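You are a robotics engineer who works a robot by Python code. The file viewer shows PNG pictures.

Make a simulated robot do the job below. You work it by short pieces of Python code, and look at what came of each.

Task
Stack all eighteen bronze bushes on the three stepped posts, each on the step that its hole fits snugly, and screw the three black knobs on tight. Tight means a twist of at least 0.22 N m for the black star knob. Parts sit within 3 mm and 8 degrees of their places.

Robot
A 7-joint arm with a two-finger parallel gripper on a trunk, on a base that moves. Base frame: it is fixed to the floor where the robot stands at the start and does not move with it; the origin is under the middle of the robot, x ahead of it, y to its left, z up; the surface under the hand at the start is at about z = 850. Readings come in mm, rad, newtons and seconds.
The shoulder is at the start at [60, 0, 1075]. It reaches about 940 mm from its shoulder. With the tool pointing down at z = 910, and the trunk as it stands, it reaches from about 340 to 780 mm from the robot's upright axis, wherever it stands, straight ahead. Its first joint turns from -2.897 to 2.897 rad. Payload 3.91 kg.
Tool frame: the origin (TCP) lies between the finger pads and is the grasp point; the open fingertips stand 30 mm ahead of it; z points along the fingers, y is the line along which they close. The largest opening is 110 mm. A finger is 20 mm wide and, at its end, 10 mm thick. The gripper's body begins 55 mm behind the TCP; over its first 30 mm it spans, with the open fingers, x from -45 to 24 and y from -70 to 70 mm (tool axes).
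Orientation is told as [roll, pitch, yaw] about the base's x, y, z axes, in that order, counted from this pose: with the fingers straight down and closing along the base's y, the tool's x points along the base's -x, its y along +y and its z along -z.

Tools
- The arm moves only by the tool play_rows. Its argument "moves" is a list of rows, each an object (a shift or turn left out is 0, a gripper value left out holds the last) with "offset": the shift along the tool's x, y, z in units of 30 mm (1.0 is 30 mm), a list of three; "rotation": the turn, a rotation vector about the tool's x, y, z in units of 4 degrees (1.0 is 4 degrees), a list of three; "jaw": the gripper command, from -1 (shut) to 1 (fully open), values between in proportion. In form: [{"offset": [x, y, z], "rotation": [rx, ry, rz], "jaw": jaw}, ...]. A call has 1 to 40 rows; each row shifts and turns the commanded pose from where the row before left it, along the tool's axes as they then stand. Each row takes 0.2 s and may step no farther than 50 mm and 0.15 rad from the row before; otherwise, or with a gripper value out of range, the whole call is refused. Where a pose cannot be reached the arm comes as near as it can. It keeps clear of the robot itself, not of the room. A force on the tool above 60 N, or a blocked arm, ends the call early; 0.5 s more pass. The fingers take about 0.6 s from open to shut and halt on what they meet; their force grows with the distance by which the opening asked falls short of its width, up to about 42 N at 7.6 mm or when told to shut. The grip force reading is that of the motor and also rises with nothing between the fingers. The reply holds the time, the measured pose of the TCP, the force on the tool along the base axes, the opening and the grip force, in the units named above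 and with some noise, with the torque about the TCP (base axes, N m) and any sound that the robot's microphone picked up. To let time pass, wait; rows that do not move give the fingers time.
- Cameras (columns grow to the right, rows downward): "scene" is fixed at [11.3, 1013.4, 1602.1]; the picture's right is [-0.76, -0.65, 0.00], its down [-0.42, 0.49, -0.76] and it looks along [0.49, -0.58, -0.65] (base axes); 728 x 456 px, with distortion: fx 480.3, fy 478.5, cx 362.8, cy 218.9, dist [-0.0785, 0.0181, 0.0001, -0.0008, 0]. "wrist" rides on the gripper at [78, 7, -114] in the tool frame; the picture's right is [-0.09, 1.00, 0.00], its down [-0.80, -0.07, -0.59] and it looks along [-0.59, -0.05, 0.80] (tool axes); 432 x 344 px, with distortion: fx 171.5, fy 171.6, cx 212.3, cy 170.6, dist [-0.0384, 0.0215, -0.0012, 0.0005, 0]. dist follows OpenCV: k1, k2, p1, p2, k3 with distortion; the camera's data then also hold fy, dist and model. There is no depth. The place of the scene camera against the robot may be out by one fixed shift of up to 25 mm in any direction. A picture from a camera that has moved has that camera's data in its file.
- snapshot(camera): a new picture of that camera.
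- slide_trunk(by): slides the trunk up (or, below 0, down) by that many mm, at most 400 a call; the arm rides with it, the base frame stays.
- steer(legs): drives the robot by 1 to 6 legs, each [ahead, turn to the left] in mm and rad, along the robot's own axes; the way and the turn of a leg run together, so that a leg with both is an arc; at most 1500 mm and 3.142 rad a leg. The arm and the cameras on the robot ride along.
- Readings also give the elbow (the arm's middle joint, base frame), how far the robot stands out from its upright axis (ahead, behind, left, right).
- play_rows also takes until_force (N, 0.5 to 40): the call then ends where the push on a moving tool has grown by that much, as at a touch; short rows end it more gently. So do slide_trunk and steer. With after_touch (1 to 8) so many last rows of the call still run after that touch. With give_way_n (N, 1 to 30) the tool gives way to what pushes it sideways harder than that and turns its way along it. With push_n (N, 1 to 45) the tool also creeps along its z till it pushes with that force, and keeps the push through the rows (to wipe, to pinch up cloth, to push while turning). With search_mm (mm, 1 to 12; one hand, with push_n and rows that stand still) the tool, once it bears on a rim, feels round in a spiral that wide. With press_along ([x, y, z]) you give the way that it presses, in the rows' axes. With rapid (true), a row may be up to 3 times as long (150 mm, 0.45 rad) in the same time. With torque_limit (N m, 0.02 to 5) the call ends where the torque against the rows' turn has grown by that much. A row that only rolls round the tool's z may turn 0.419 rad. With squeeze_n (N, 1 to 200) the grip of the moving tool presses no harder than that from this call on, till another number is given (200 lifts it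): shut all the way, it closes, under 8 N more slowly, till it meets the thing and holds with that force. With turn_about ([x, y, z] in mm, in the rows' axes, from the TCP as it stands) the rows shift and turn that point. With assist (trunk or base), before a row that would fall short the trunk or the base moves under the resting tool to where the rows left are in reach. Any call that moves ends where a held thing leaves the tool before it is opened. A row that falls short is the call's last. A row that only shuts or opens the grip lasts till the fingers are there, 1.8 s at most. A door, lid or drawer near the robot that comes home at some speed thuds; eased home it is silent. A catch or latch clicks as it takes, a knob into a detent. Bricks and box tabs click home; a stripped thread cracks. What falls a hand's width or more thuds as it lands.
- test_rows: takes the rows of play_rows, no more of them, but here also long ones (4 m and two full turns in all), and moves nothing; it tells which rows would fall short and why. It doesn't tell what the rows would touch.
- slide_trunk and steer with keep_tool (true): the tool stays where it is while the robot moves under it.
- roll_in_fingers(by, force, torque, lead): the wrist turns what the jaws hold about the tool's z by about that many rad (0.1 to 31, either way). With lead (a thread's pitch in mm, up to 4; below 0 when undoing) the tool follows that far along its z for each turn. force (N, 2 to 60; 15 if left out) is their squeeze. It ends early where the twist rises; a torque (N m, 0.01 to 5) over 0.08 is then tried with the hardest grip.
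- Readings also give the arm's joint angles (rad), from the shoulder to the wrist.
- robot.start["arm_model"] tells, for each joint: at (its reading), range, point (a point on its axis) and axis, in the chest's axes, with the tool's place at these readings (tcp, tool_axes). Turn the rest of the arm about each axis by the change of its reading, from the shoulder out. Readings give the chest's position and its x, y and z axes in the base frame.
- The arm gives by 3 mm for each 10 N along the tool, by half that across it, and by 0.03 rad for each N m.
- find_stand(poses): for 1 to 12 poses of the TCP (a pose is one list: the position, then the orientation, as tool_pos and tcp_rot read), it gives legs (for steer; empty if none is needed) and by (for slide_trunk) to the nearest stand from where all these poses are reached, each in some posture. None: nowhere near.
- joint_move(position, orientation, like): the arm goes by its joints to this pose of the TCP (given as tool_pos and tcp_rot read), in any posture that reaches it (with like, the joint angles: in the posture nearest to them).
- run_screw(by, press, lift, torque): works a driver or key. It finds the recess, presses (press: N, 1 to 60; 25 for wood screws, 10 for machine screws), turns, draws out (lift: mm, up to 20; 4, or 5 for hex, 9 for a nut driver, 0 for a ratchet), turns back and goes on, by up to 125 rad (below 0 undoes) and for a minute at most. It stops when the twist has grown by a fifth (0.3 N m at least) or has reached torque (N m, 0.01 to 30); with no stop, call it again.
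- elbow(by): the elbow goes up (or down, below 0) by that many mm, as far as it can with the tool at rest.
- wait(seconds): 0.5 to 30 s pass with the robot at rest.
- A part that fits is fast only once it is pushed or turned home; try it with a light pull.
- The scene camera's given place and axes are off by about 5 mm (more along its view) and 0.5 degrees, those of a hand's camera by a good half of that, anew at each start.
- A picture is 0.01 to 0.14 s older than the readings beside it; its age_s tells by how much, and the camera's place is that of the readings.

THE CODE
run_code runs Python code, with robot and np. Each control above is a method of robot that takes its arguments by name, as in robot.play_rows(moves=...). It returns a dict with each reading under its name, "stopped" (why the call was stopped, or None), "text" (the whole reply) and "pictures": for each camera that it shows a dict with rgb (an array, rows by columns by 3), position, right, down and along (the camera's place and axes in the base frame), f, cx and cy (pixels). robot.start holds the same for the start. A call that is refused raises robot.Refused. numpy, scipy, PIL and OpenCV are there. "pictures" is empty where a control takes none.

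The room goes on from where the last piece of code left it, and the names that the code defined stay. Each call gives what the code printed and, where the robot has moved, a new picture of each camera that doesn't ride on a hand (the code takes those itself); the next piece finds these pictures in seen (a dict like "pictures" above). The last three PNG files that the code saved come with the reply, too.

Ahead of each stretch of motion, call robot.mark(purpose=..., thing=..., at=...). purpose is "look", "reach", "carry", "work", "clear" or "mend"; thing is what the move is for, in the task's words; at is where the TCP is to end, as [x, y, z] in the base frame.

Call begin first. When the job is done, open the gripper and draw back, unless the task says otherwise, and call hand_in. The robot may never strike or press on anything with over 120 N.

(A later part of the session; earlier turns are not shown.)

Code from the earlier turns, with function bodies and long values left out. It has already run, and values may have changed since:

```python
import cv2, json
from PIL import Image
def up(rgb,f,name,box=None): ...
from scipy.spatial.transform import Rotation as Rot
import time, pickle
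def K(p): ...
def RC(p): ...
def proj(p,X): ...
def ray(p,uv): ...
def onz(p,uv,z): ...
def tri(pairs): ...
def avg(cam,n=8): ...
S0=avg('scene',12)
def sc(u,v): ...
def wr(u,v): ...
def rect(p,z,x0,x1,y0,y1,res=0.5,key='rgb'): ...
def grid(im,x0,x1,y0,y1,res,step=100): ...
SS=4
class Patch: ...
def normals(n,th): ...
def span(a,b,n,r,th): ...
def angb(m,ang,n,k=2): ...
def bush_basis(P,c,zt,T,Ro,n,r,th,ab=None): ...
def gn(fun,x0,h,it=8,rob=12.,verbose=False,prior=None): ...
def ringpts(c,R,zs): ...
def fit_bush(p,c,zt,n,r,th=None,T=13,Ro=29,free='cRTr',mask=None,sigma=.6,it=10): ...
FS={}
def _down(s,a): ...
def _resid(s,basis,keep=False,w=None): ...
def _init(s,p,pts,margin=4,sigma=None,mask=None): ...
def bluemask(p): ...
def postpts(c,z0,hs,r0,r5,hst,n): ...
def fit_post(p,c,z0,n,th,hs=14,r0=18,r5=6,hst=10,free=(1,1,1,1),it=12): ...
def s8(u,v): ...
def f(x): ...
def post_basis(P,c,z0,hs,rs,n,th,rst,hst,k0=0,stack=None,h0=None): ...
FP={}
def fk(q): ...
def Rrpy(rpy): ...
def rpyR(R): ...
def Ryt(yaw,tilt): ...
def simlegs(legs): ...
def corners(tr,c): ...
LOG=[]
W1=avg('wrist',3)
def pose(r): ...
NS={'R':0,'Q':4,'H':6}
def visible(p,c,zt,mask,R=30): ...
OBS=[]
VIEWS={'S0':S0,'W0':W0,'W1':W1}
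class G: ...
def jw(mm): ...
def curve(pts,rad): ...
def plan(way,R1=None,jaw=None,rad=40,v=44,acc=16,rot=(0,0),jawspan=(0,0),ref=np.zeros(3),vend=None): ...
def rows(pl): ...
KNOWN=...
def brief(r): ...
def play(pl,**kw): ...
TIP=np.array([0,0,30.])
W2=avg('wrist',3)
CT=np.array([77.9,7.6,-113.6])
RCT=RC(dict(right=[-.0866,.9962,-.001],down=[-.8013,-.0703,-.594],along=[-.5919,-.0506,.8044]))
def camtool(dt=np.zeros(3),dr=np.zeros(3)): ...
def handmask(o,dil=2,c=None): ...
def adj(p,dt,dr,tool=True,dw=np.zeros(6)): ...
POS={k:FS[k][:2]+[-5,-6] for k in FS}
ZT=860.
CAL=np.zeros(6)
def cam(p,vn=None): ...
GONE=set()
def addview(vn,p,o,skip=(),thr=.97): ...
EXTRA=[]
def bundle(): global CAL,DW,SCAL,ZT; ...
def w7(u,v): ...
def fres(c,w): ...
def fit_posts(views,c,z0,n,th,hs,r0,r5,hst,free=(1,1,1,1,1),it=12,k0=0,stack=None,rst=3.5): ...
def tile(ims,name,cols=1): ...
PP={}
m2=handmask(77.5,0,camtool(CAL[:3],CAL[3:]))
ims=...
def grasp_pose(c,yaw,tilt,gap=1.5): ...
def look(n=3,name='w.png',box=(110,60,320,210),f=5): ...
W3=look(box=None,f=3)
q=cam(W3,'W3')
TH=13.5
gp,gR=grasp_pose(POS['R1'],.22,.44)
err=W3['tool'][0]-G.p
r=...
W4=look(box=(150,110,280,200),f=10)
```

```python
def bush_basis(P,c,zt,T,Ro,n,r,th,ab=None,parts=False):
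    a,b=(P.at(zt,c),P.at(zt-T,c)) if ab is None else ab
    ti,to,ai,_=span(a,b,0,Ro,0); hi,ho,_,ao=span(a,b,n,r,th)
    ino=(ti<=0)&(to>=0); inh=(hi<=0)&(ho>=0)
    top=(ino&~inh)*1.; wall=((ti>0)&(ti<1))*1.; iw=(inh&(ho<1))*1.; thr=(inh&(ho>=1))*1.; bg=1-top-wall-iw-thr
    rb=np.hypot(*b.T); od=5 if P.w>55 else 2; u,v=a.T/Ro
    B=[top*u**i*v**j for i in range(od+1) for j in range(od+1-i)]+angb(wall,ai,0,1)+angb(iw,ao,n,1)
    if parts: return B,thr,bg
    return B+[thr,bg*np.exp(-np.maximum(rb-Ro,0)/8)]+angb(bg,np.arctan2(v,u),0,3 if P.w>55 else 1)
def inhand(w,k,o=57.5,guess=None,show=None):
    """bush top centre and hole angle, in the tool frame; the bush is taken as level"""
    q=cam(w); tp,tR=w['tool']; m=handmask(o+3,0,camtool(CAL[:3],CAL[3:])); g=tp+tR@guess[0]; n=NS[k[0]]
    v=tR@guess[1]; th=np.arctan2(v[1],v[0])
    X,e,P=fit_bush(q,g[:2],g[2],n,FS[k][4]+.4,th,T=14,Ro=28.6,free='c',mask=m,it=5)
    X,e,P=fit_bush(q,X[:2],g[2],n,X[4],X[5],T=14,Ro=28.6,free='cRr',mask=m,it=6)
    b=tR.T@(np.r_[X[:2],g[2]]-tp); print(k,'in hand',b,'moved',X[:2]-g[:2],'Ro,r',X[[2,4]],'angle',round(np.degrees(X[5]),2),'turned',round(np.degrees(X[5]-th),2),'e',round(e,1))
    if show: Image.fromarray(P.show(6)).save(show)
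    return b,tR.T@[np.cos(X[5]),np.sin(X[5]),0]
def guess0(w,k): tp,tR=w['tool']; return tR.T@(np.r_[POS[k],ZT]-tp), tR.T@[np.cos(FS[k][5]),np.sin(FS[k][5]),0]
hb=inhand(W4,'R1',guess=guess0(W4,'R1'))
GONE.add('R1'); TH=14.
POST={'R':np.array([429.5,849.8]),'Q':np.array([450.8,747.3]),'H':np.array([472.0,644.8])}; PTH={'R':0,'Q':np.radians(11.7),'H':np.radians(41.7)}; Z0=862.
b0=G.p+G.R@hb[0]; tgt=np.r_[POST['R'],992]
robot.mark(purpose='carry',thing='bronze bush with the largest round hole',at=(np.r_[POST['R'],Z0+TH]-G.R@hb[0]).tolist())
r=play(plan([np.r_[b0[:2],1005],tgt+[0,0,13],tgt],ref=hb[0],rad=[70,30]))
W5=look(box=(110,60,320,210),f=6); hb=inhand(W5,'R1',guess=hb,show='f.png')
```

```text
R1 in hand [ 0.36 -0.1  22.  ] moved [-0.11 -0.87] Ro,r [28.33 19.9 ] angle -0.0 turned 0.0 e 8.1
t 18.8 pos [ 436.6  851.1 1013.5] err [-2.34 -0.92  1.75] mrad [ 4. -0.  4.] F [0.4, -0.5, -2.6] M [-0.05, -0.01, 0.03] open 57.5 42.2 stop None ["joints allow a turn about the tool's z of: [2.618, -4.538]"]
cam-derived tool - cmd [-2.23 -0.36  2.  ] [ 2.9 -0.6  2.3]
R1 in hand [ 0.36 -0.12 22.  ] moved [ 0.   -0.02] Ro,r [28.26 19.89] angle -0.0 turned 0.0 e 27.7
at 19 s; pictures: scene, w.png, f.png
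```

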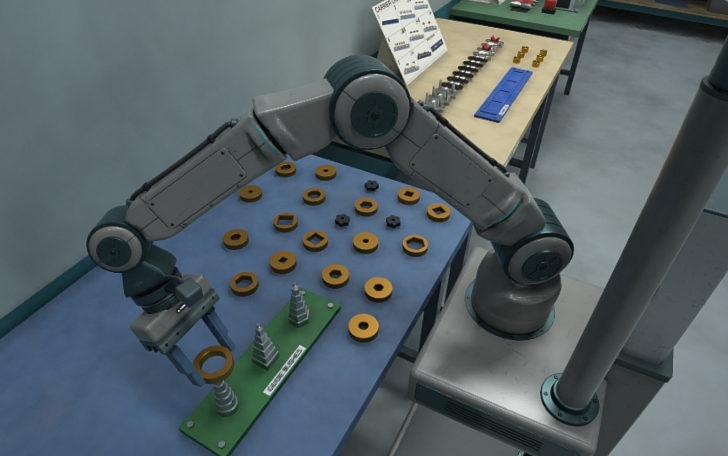

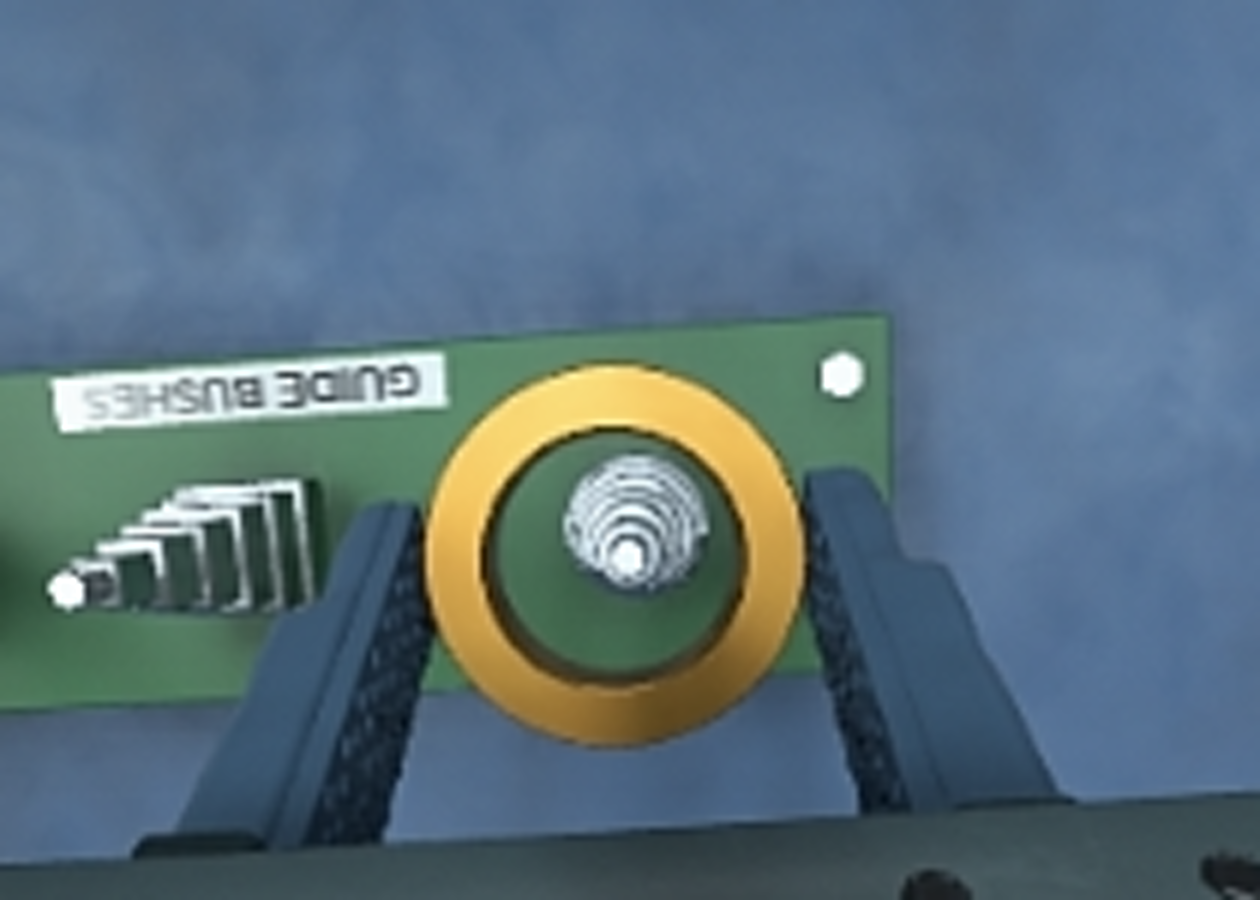

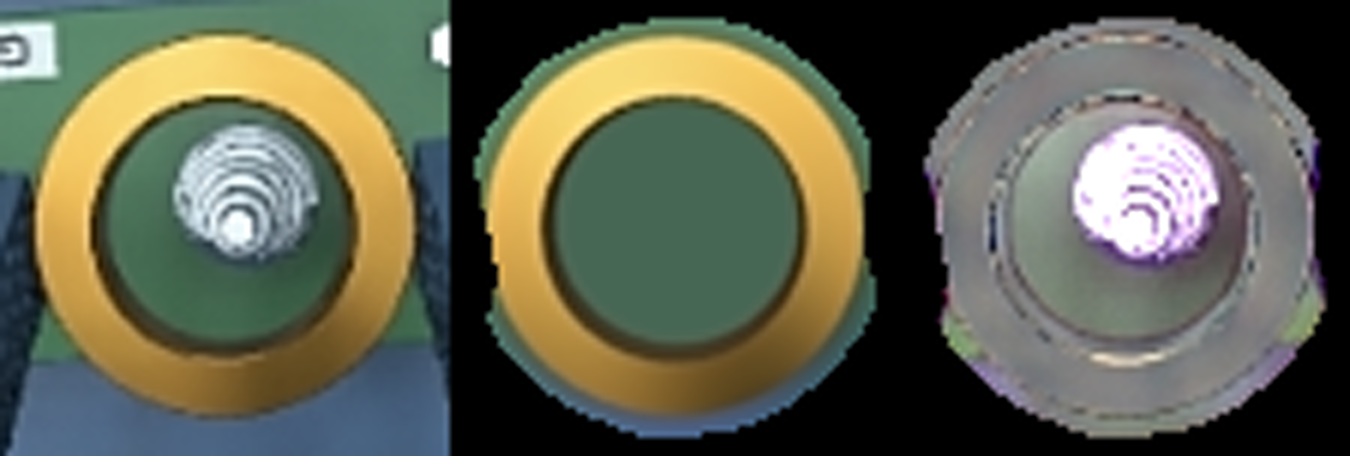

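```python
def fit_disc(q,X,r0,mask=None,n=0,th=0):
    P=Patch(q,ringpts(X[:2],r0,[X[2]]),2,mask=mask)
    def fun(x,keep,w):
        a=P.at(X[2],x[:2]); m=(np.hypot(*a.T)<x[2])*1.
        return [P.resid([m]+angb(1-m,np.arctan2(a[:,1],a[:,0]),0,1),keep,None if w is None else w[0])]
    s=np.linalg.norm(q['position']-X)/q['f']*.25
    x,e=gn(fun,[*X[:2],r0],[s,s,s],10,rob=60); return x,e,P
def w6(u,v): return [(u+.5)/6-.5+110,(v+.5)/6-.5+60]
def w8(u,v): return [(u+.5)/8-.5+250,(v+.5)/8-.5]
VIEWS['W5']=W5
picks={'sR':{'W5':w6(628,558),'W2':wr(1000,402)},'sQ':{'W5':w6(66,590),'W1':w8(932,312)},'sH':{'W1':w8(422,357),'W2':wr(569,427)},
'b1':{'W5':w6(842,374),'W3':wr(1114,652),'W2':wr(1008,305),'S0':s8(413,1390)},'b2':{'W1':w8(1252,393),'S0':s8(163,1230)},'b3':{'W1':w8(75,209),'W2':wr(497,340),'S0':s8(1283,279)},'b4':{'W1':w8(54,507),'S0':s8(1060,183)}}
LM={};LOBS=[];ims=[]
for k,d in picks.items():
    z=963 if k[0]=='s' else 865; prs=[]
    for vn,uv in d.items():
        q=cam(VIEWS[vn],vn); x,e,P=fit_disc(q,onz(q,uv,z)[0],3.2 if k[0]=='s' else 5.5); u=proj(q,[*x[:2],z])[0]; prs.append((q,u)); LOBS.append(dict(v=vn,k=k,uv=u)); print(k,vn,x,round(e,1),u-uv); ims.append(P.show(6))
    LM[k],e=tri(prs); print('   ',LM[k],np.array(e))
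tile(ims,'f.png',4)
```

```text
sR W5 [429.75 851.07   2.81] 35.8 [-0.23  0.37]
sR W2 [429.63 850.39   2.71] 23.3 [ 0.58 -0.21]
    [429.79 851.06 962.06] [0.05 0.05]
sQ W5 [450.53 748.79   3.32] 23.9 [0.1  0.04]
sQ W1 [450.63 748.53   3.2 ] 18.9 [0.07 0.  ]
    [450.59 748.67 962.79] [0.02 0.02]
sH W1 [471.64 645.78   2.92] 24.3 [-0.03  0.57]
sH W2 [470.64 646.04   4.47] 20.1 [ 0.31 -0.52]
    [471.28 646.07 961.81] [0.35 0.35]
b1 W5 [382.53 898.89   5.42] 10.6 [-0.07  0.07]
b1 W3 [384.27 898.92   5.42] 9.4 [0.37 0.94]
b1 W2 [383.41 897.94   5.4 ] 9.5 [-0.34  0.13]
b1 S0 [384.57 896.17   5.17] 6.8 [-0.17  0.36]
    [383.32 897.19 867.09] [1.46 0.38 0.53 0.7 ]
b2 W1 [446.95 913.4    5.27] 10.5 [-0.4   0.34]
b2 S0 [448.94 909.26   5.21] 5.4 [-0.24  0.26]
    [447.09 909.88 868.56] [0.31 0.31]
b3 W1 [447.65 583.29   5.57] 6.5 [-0.08  0.14]
b3 W2 [448.2  582.29   5.42] 7.2 [-0.23  0.  ]
b3 S0 [449.26 581.39   5.23] 6.1 [ 0.11 -0.05]
    [447.87 582.84 867.33] [0.02 0.08 0.08]
b4 W1 [512.4  596.55   5.48] 8.1 [-0.03  0.02]
b4 S0 [514.99 595.22   5.81] 12.1 [-0.41 -0.45]
    [512.73 596.35 867.54] [0.57 0.57]
at 19 s; pictures: f.png
```

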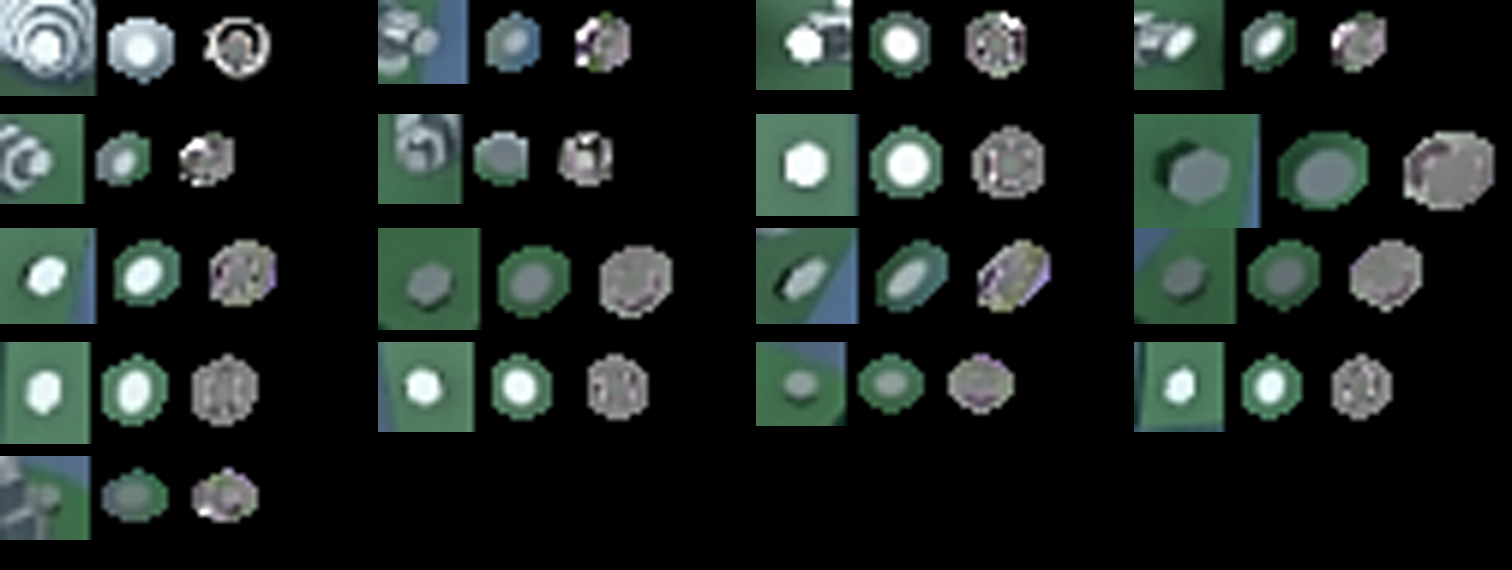

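```python
def frus(a,b,n,ra,rb,th):
    """segment a->b against a section growing from ra to rb"""
    nn=n or 24; N=normals(nn,th); an=N@a.T-ra; dn=N@(b-a).T-(rb-ra); dn=np.where(np.abs(dn)<1e-9,1e-9,dn); t=-an/dn
    Ti=np.where(dn<0,t,-1e9); To=np.where(dn>0,t,1e9); j=Ti.argmax(0)
    return Ti.max(0),To.min(0),(j if n else th+j*2*np.pi/nn)
def post_parts(P,c,z0,hs,rs,n,th,cw,ch,rst,hst,k0=0,zlow=None):
    N=len(P.sl); done=np.zeros(N,bool); tops=np.zeros(N); side=np.zeros(N); cham=np.zeros(N); ang=np.zeros(N); lev=np.zeros(N); tang=np.zeros(N); out=[]
    zt=z0+6*hs
    a,b=P.at(zt+hst,c),P.at(zt,c); ti,to,ai,_=span(a,b,0,rst,0)
    m=(ti<=0)&(to>=0); s=(ti>0)&(ti<1)&(ti<to); out+=[m*1.]+angb(s*1.,ai,0,2); done|=m|s
    for k in range(5,k0-1,-1):
        zb=z0+k*hs if (k>k0 or zlow is None) else zlow; z1=z0+(k+1)*hs
        a,mid,b=P.at(z1,c),P.at(z1-ch,c),P.at(min(zb,z1-ch-.01),c); ti,to,ai=frus(a,mid,n,rs[k]-cw,rs[k],th)
        m=(ti<=0)&(to>=0)&~done; s=(ti>0)&(ti<1)&(ti<to)&~done
        tops[m]=1; tang[m]=np.arctan2(a[m,1],a[m,0]); cham[s]=1; ang[s]=ai[s]; lev[m|s]=(k-2.5)/2.5; done|=m|s
        ti,to,ai,_=span(mid,b,n,rs[k],th); s=(to>0)&(ti<1)&(ti<to)&~done; side[s]=1; ang[s]=ai[s]; lev[s]=(k-2.5)/2.5; done|=s
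    sb=angb(side,ang,n,2); cb=angb(cham,ang,n,3); out+=angb(tops,tang,0,1)+[tops*lev,cham*lev]+cb+sb+[q*lev for q in sb]
    return out,~done*1.
def fit_posts2(views,x0,n,free,it=12,rst=3.):
    """x: cx,cy,z0,hs,r0,r5,th,cw,ch,hst"""
    Ps=[];bms=[]
    for p,m in views:
        P=Patch(p,postpts(x0[:2],x0[2],x0[3],x0[4],x0[5],x0[9],n),3,mask=m); Ps.append(P)
        bm=cv2.dilate(bluemask(p).astype(np.uint8),np.ones((3,3),np.uint8))[P.v0:P.v1,P.u0:P.u1]; bms.append(cv2.resize(bm,None,fx=SS,fy=SS,interpolation=cv2.INTER_NEAREST).ravel())
    def fun(x,keep,w):
        o=[]
        for i,P in enumerate(Ps):
            B,bg=post_parts(P,x[:2],x[2],x[3],np.linspace(x[4],x[5],6),n,x[6],x[7],x[8],rst,x[9])
            b=P.at(x[2],x[:2]); B+=[bg,bg*b[:,0]/30,bg*b[:,1]/30,bg*np.exp(-np.maximum(np.hypot(*b.T)-x[4],0)/12),bg*bms[i]]
            o.append(P.resid([q for q in B if q.any()],keep,None if w is None else w[i]))
        return o
    s=min(np.linalg.norm(p['position']-[*x0[:2],x0[2]+40])/p['f'] for p,m in views)*.2
    x,e=gn(fun,x0,s*np.array([1,1,1,.3,1,1,.1 if n else 0,.7,1,2])*free,it,rob=30)
    return x,e,Ps
def holemask(w,hb,r,n=0,shrink=2):
    tp,tR=w['tool']; b=tp+tR@hb[0]; v=tR@hb[1]; m=np.ones((344,432),np.uint8); nn=n or 32; a=np.arctan2(v[1],v[0])+(np.arange(nn)+.5)*2*np.pi/nn; rr=r/np.cos(np.pi/nn)
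    for z in (b[2],b[2]-TH):
        t=np.zeros_like(m); cv2.fillConvexPoly(t,np.round(proj(cam(w),np.c_[b[0]+rr*np.cos(a),b[1]+rr*np.sin(a),np.full(nn,z)])).astype(np.int32),1); m&=t
    return cv2.erode(m,cv2.getStructuringElement(cv2.MORPH_ELLIPSE,(2*shrink+1,2*shrink+1)))>0
ims=[]; t=time.time()
m5=handmask(57.5,0,camtool(CAL[:3],CAL[3:]))
for V in ([(cam(W5),m5)],[(cam(W5),m5),(cam(W1,'W1'),None),(cam(W2,'W2'),m2)]):
    x,e,Ps=fit_posts2(V,[450.6,748.6,862.5,15.3,17.3,4.8,.204,1,1,8.5],4,np.ones(10)); print(x,np.degrees(x[6]),e); ims+=[P.show(5) for P in Ps]
xQ=x
x,e,Ps=fit_posts2([(cam(W5),holemask(W5,hb,19.5))],[429.75,851.07,x[2],x[3],19,6.5,0,x[7],x[8],x[9]],0,np.array([1,1,0,0,1,1,0,1,0,0])); print(x,e); ims+=[P.show(8) for P in Ps]; xR=x
x,e,Ps=fit_posts2([(cam(S0),None),(cam(W1,'W1'),None),(cam(W2,'W2'),m2)],[471.6,645.5,x[2],x[3],18.6,6.2,.728,x[7],x[8],x[9]],6,np.ones(10)); print(x,np.degrees(x[6]),e); ims+=[P.show(6) for P in Ps]; xH=x
tile(ims,'f.png',2); print(time.time()-t)
```

```text
[450.49 748.53 860.7   15.11  17.2    4.54   0.2    0.75  -0.92  11.26] 11.35044758289235 14.245526087282057
[450.63 748.44 861.28  15.05  17.68   4.8    0.2    1.06   0.18  11.17] 11.67485389360913 12.702525351263896
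[429.23 851.22 861.28  15.05  18.63   6.41   0.     0.55   0.18  11.17] 17.705088165092054
[471.77 644.85 863.3   14.89  18.89   6.14   0.72   0.43   0.71  11.49] 41.36784091619614 8.873639569579304
59.65207242965698
at 19 s; pictures: f.png
```

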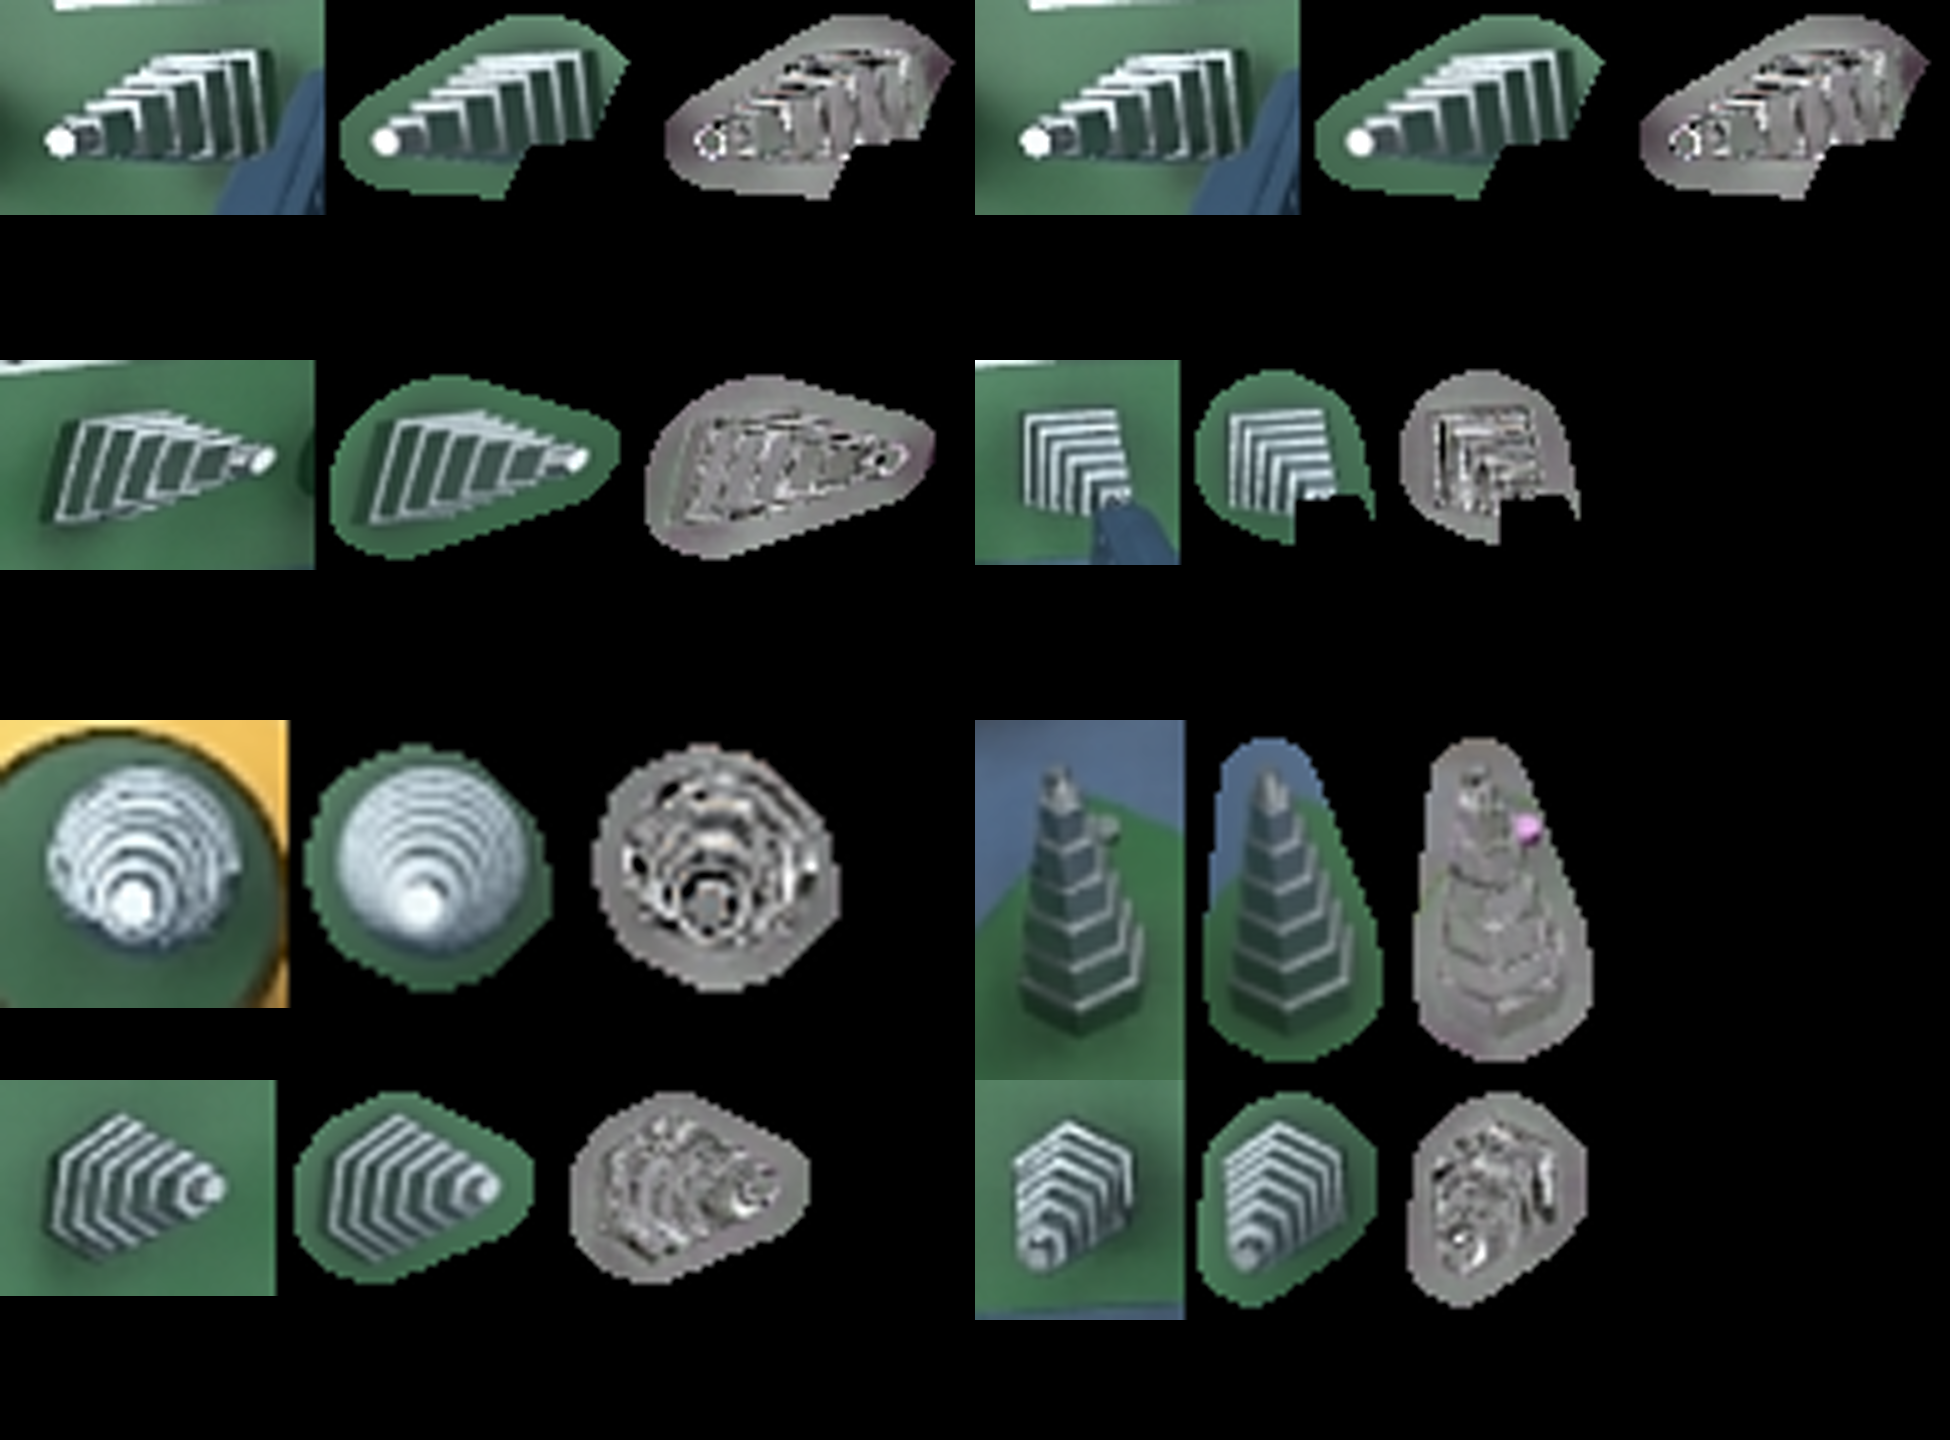

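```python
POST['R']=np.array([429.5,851.1]); POST['Q']=np.array([450.6,748.4]); POST['H']=np.array([471.7,645.5]); HS=15.; TH=14.5
def berr(w,hb): tp,tR=w['tool']; cp,cR=w['cmd']; return (tp+tR@hb[0])-(cp+cR@hb[0])
e=berr(W5,hb)
r=play(plan([np.r_[POST['R'],965]-e,np.r_[POST['R'],Z0+HS+TH+4]-e],ref=hb[0],rad=10,v=25,acc=10,vend=6))
W6=look(box=(150,110,280,215),f=10); hb=inhand(W6,'R1',guess=hb); tp,tR=W6['tool']; print('bush top',tp+tR@hb[0])
m6=holemask(W6,hb,19.5,shrink=1)
x,e_,Ps=fit_posts2([(cam(W6),m6)],[*POST['R'],Z0,15,19,6.5,0,.6,.6,11],0,np.array([1,1,0,0,0,0,0,0,0,0])); print(x,e_); tile([P.show(8) for P in Ps],'f.png')
print(fit_disc(cam(W6),np.r_[POST['R'],963],3)[:2])
```

```text
t 20.7 pos [440.3 853.1 913.8] err [-0.85 -0.56  0.54] mrad [ 4. -0.  4.] F [0.6, 0.0, -2.1] M [0.02, -0.01, -0.02] open 57.5 42.1 stop None ["joints allow a turn about the tool's z of: [2.793, -4.538]"]
cam-derived tool - cmd [-0.82 -2.07 -0.49] [ 1.  -1.5  1.8]
R1 in hand [ 0.33 -0.16 21.98] moved [ 0.04 -0.03] Ro,r [28.32 19.83] angle -0.03 turned 0.0 e 32.1
bush top [430.96 849.33 893.01]
[429.89 850.22 862.    15.    19.     6.5    0.     0.6    0.6   11.  ] 34.52159366876031
(array([429.54, 850.18,   2.94]), 14.99038454057708)
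at 21 s; pictures: scene, w.png, f.png
```

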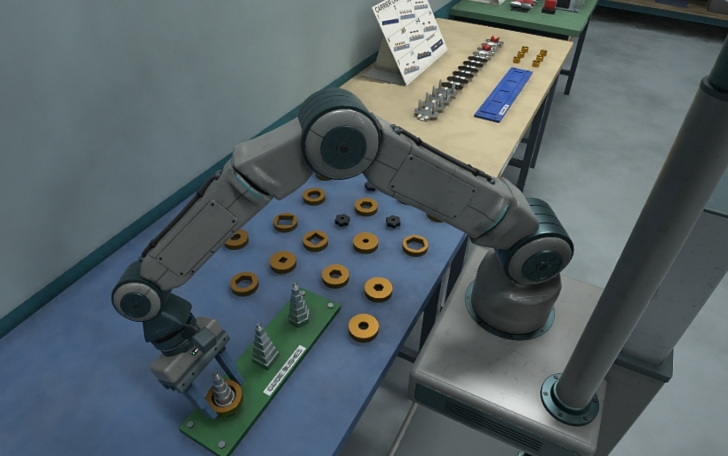

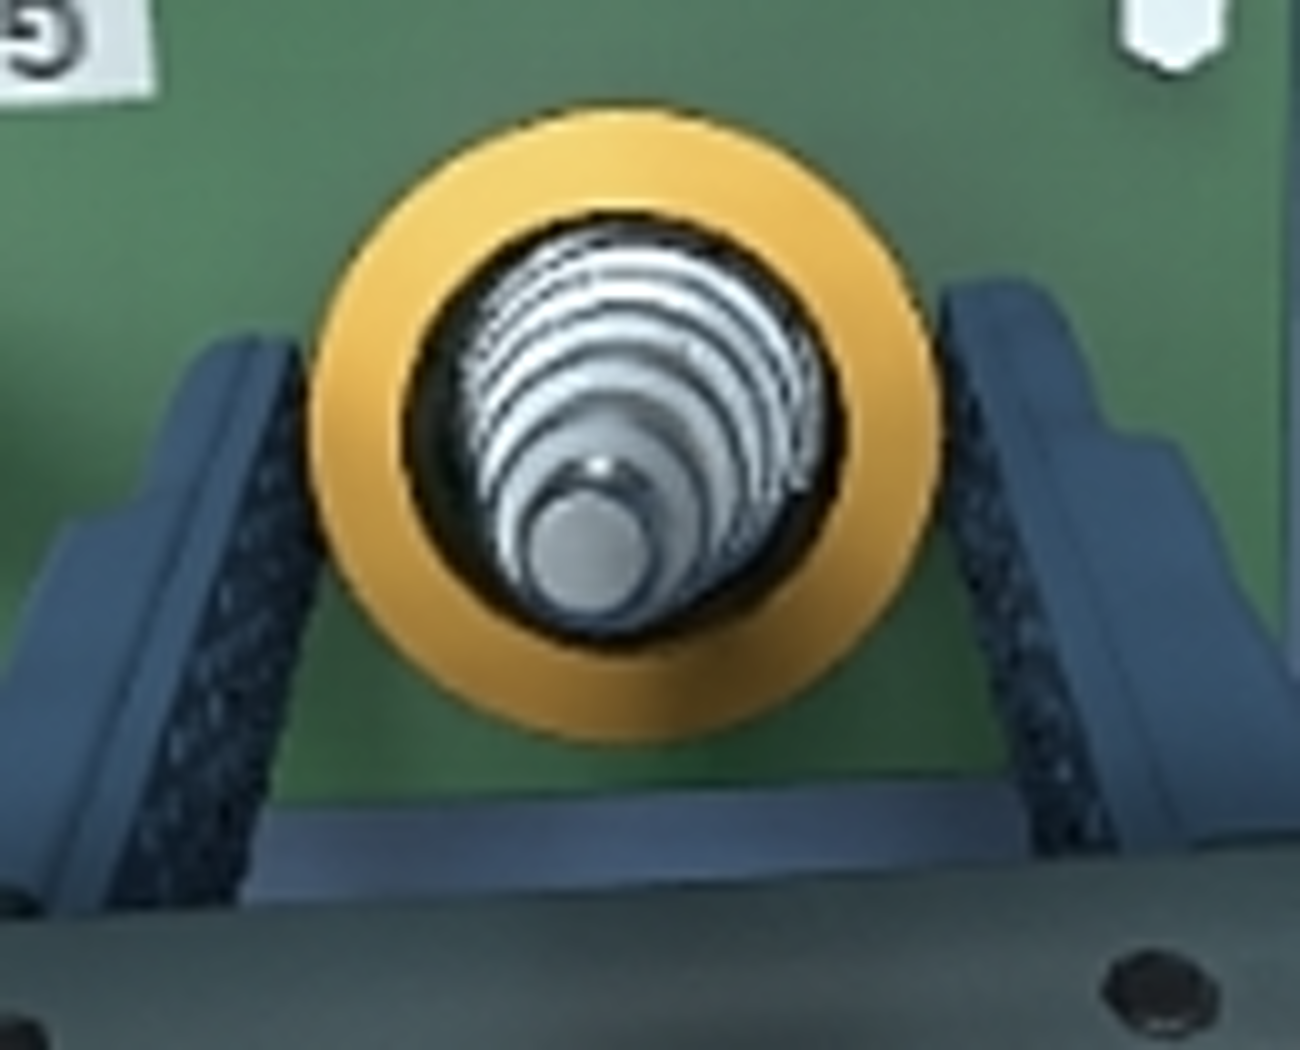

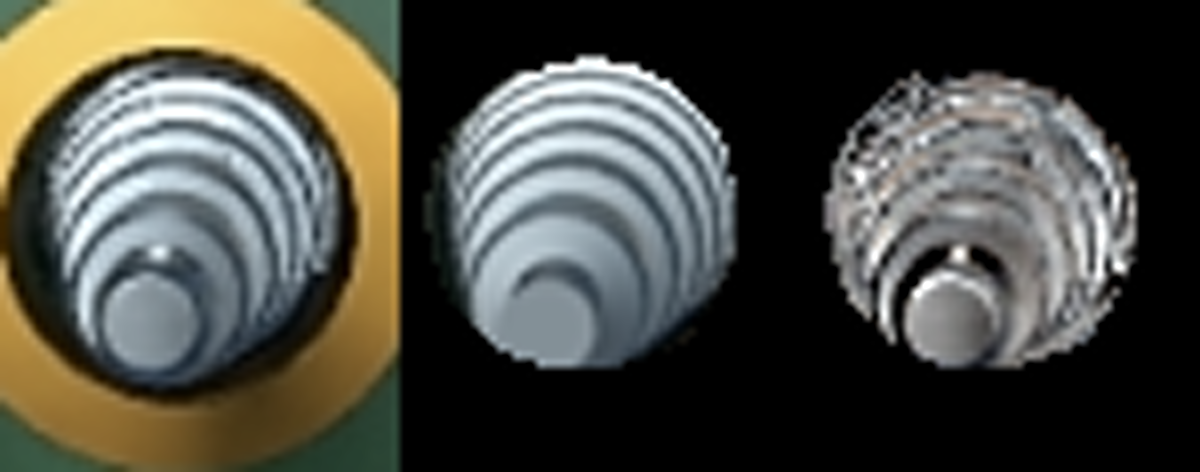

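```python
def insert_plan(d,depth,dyaw=0,ref=None,first=.5):
    b=G.p+G.R@ref; R=Rot.from_rotvec([0,0,dyaw]).as_matrix()@G.R
    zs=[first,first+1.2,first+2.7,first+4.5]
    while zs[-1]<depth-5: zs.append(min(zs[-1]+3.5,depth-3))
    zs+=[(zs[-1]+depth)/2,depth]
    return [(b+[d[0],d[1],-z]-R@ref,R,G.jaw) for z in zs]
r=play(insert_plan((-1.25,.87),17.5,ref=hb[0]),until_force=5); p_,R_=pose(r); print('top',p_+R_@hb[0])
W7=look(n=2,box=(150,110,280,215),f=8); hb7=inhand(W7,'R1',guess=hb); tp,tR=W7['tool']; print('bush top',tp+tR@hb7[0],fit_disc(cam(W7),np.r_[POST['R'],963],3)[:2])
```

```text
t 22.9 pos [438.6 854.  899.4] err [-1.3  -0.53  3.64] mrad [ 4. -0.  4.] F [1.1, -1.1, -0.9] M [-0.01, 0.0, 0.01] open 57.5 41.8 stop stopped in row 8: the force on the tool changed by as much as was asked; the commanded pose now lies on the row's line, as far along as the tool got ["joints allow a turn about the tool's z of: [2.793, -4.363]", "stopped in row 8: the force on the tool changed by as much as was asked; the commanded pose now lies on the row's line, as far along as the tool got"]
top [429.22 851.77 879.64]
cam-derived tool - cmd [ 1.34 -0.39  0.86] [-2.6 -0.7 -2. ]
R1 in hand [ 0.33 -0.2  21.98] moved [ 0.01 -0.04] Ro,r [28.32 19.8 ] angle 0.0 turned 0.0 e 35.7
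bush top [430.57 851.31 880.5 ] (array([430.5 , 850.51,   3.35]), 28.617592418428146)
at 23 s; pictures: scene, w.png
```

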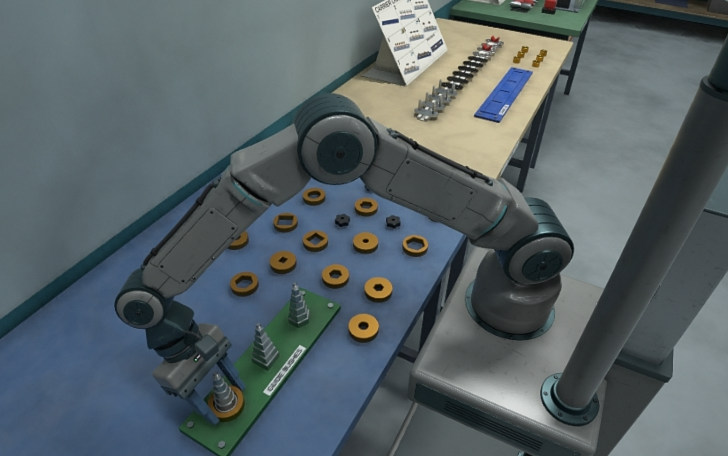

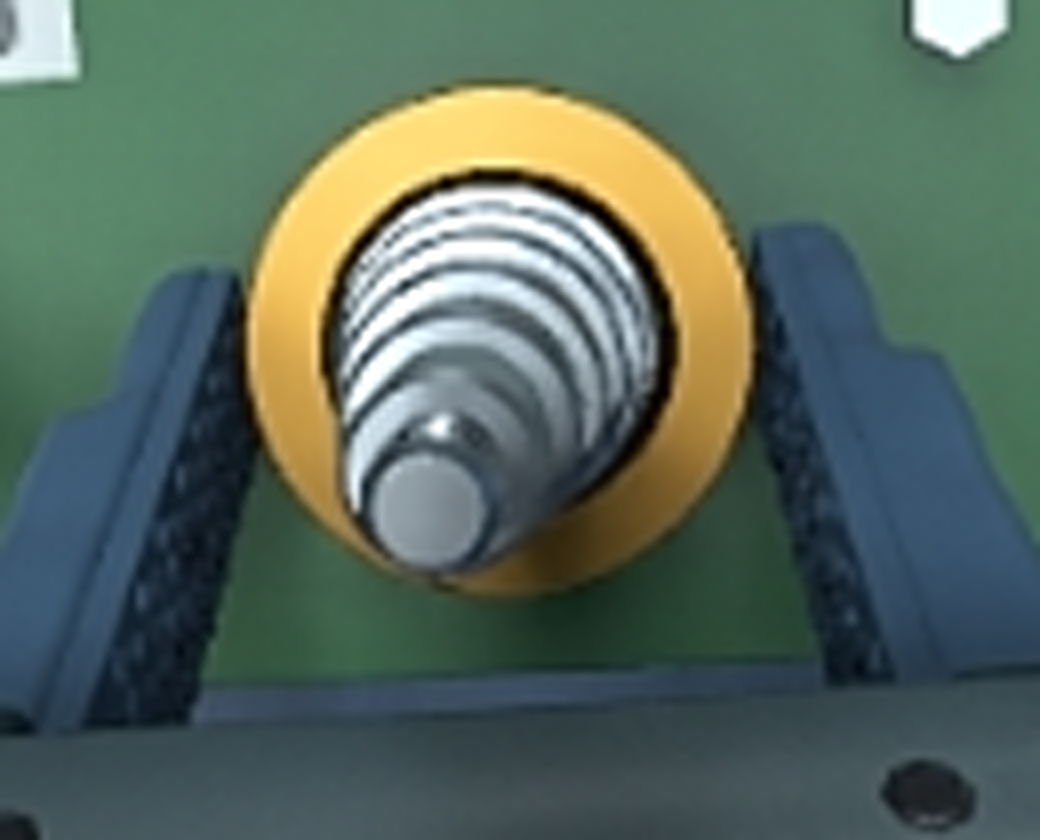

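```python
def play(pl,**kw):
    r=robot.play_rows(moves=rows(pl),**kw); p0=(G.p,G.R,G.jaw); G.p,G.R,G.jaw=pl[-1]; G.r=r; LOG.append({k:v for k,v in r.items() if k!='pictures'}); p,R=pose(r)
    if r['stopped']:
        pts=[p0]+list(pl); best=None
        for a,b in zip(pts[:-1],pts[1:]):
            d=b[0]-a[0]; t=np.clip((p-a[0])@d/max(d@d,1e-9),0,1); q=a[0]+t*d; e=np.linalg.norm((q-p)*[.3,.3,1])
            if best is None or e<=best[0]: best=(e,q,b[1],b[2])
        G.p,G.R,G.jaw=best[1:]
    brief(r); return r
def brief(r):
    p,R=pose(r); extra=[l for l in r['text'].split('\n') if l.split(':')[0] not in KNOWN and not l.startswith('joints allow') and l!=r['stopped']]
    print('t',r['time'],'pos',p,'err',p-G.p,'mrad',np.round(1000*Rot.from_matrix(R@G.R.T).as_rotvec()),'F',r['contact_force'],'M',r['ft_torque'],'open',r['opening'],r['gripper_force'],'|',(r['stopped'] or '').split(';')[0],extra)
G.R=Rot.from_rotvec([.0025,-.0003,.0027]).as_matrix()@Ryt(.22,.44); G.p=np.array([439.1,853.3,899.6])
POST['R']=np.array([429.8,850.7])
def grasp_pose(c,yaw,tilt,gap=1.5):
    R=Ryt(yaw,tilt); x0=-7*np.sin(tilt); h=gap+(10-abs(x0))*abs(np.sin(tilt))
    return np.array([c[0],c[1],ZT-13.5+h])-R@[x0,0,30],R
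ANG={}
for k in FS:
    n=NS[k[0]]
    if n:
        a=np.array([b['X'][5] for b in OBS if b['k']==k]); ANG[k]=np.angle(np.exp(1j*n*a).mean())/n; print(k,POS[k],np.degrees(a),np.degrees(ANG[k]))
    else: ANG[k]=0.
def wrap(a,n): return (a+np.pi/n)%(2*np.pi/n)-np.pi/n if n else 0.
def guess0(w,k): tp,tR=w['tool']; return tR.T@(np.r_[POS[k],ZT]-tp), tR.T@[np.cos(ANG[k]),np.sin(ANG[k]),0]
SZ=['largest','second largest','third largest','fourth largest','second smallest','smallest']; SH={'R':'round','Q':'square','H':'hexagonal'}
def nm(k): return f'bronze bush with the {SZ[int(k[1])-1]} {SH[k[0]]} hole'
def release(k):
    robot.mark(purpose='clear',thing=nm(k),at=G.p.tolist()); return play([(G.p,G.R,jw(76))])
def reach_plan(k,yaw,tilt):
    gp,gR=grasp_pose(POS[k],yaw,tilt); a=G.p+G.R@TIP; b=gp+gR@TIP; zs=max(1010,a[2]+55)
    back=-G.R[:2,2]/-G.R[2,2]*(zs-a[2])*.8
    return gp,plan([np.r_[a[:2]+back,zs],np.r_[b[:2],985 if np.linalg.norm(b[:2]-POST['H'])>220 else 1010],b],gR,jw(76),rad=[45,80],rot=(zs-a[2]-25,45),ref=TIP,vend=9)
k='Q1'; yaw=.22-wrap(PTH['Q']-ANG[k],4); print(yaw)
r=release('R1')
gp,pl=reach_plan(k,yaw,.44); print(np.array([p+R@TIP for p,R,j in pl]).round().tolist()); t=robot.test_rows(moves=rows(pl))['text']; print(t); assert t.startswith('every row')
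robot.mark(purpose='reach',thing=nm(k),at=gp.tolist()); r=play(pl)
W8=look(n=2,box=None,f=3); addview('W8',W8,r['opening'],thr=.85)
S2=avg('scene',1); up(S2['rgb'],8,'s.png',(170,270,350,456))
```

```text
Q1 [710.84 461.56] [39.49 39.31 38.88] 39.226908577382645
Q2 [610.01 461.46] [-0.21  0.48 -0.83] -0.18216777815144067
Q3 [453.84 190.91] [67.91 67.19] -22.45267824664623
Q4 [549.63 184.04] [16.58 15.31 15.87] 15.920809130230404
Q5 [615.15 556.45] [11.21 12.86 14.15] 12.739341460817014
Q6 [865.06 441.67] [33.1  36.58] 34.838207547179834
H1 [427.36 325.99] [47.61 47.17 46.85] -12.787333889677548
H2 [628.92 652.89] [1.42 1.22] 1.320995553977855
H3 [602.68 290.32] [3.53 4.13 3.23 3.8 ] 3.6723697989334125
H4 [499.84 512.72] [59.82 60.02 60.18] 0.007343921504752636
H5 [407.42 482.98] [15.65 15.73 15.76] 15.714123288249487
H6 [784.38 245.97] [-41.09 -41.41  -4.83] 14.234671981894856
0.7004351875707955
t 23.7 pos [437.6 855.  899.9] err [-1.5  1.7  0.3] mrad [-1. -0.  2.] F [0.4, -0.4, -0.3] M [0.01, 0.03, -0.02] open 76.3 0.1 |  ['mean force: [0.24, -0.42, -0.42]']
[[430.0, 851.0, 881.0], [438.0, 853.0, 904.0], [452.0, 856.0, 942.0], [467.0, 858.0, 981.0], [491.0, 837.0, 1007.0], [512.0, 801.0, 1006.0], [533.0, 764.0, 1004.0], [555.0, 727.0, 1002.0], [576.0, 690.0, 999.0], [597.0, 654.0, 997.0], [618.0, 617.0, 995.0], [639.0, 580.0, 992.0], [661.0, 543.0, 990.0], [682.0, 507.0, 985.0], [700.0, 476.0, 964.0], [708.0, 462.0, 928.0], [709.0, 460.0, 897.0], [709.0, 460.0, 875.0], [709.0, 460.0, 861.0], [709.0, 460.0, 855.0]]
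every row is in reach
t 28.2 pos [718.  468.9 883.1] err [-0.55  0.85  0.52] mrad [-3.  4.  3.] F [0.0, -0.6, 0.1] M [0.0, -0.02, 0.0] open 76.3 0.0 |  []
cam-derived tool - cmd [ 0.02 -0.77  1.07] [-4.8  2.4  0.5]
W8 R2 [ 2.34 -1.11] [28.36 17.28] 0.0 9.8
W8 Q1 [ 2.82 -1.29] [28.38 18.25] 39.3 12.9
W8 Q2 [ 2.79 -1.08] [28.31 15.8 ] 0.1 9.9
W8 Q5 [ 2.92 -1.85] [28.38  8.03] 12.7 5.5
at 28 s; pictures: scene, w.png, s.png
```

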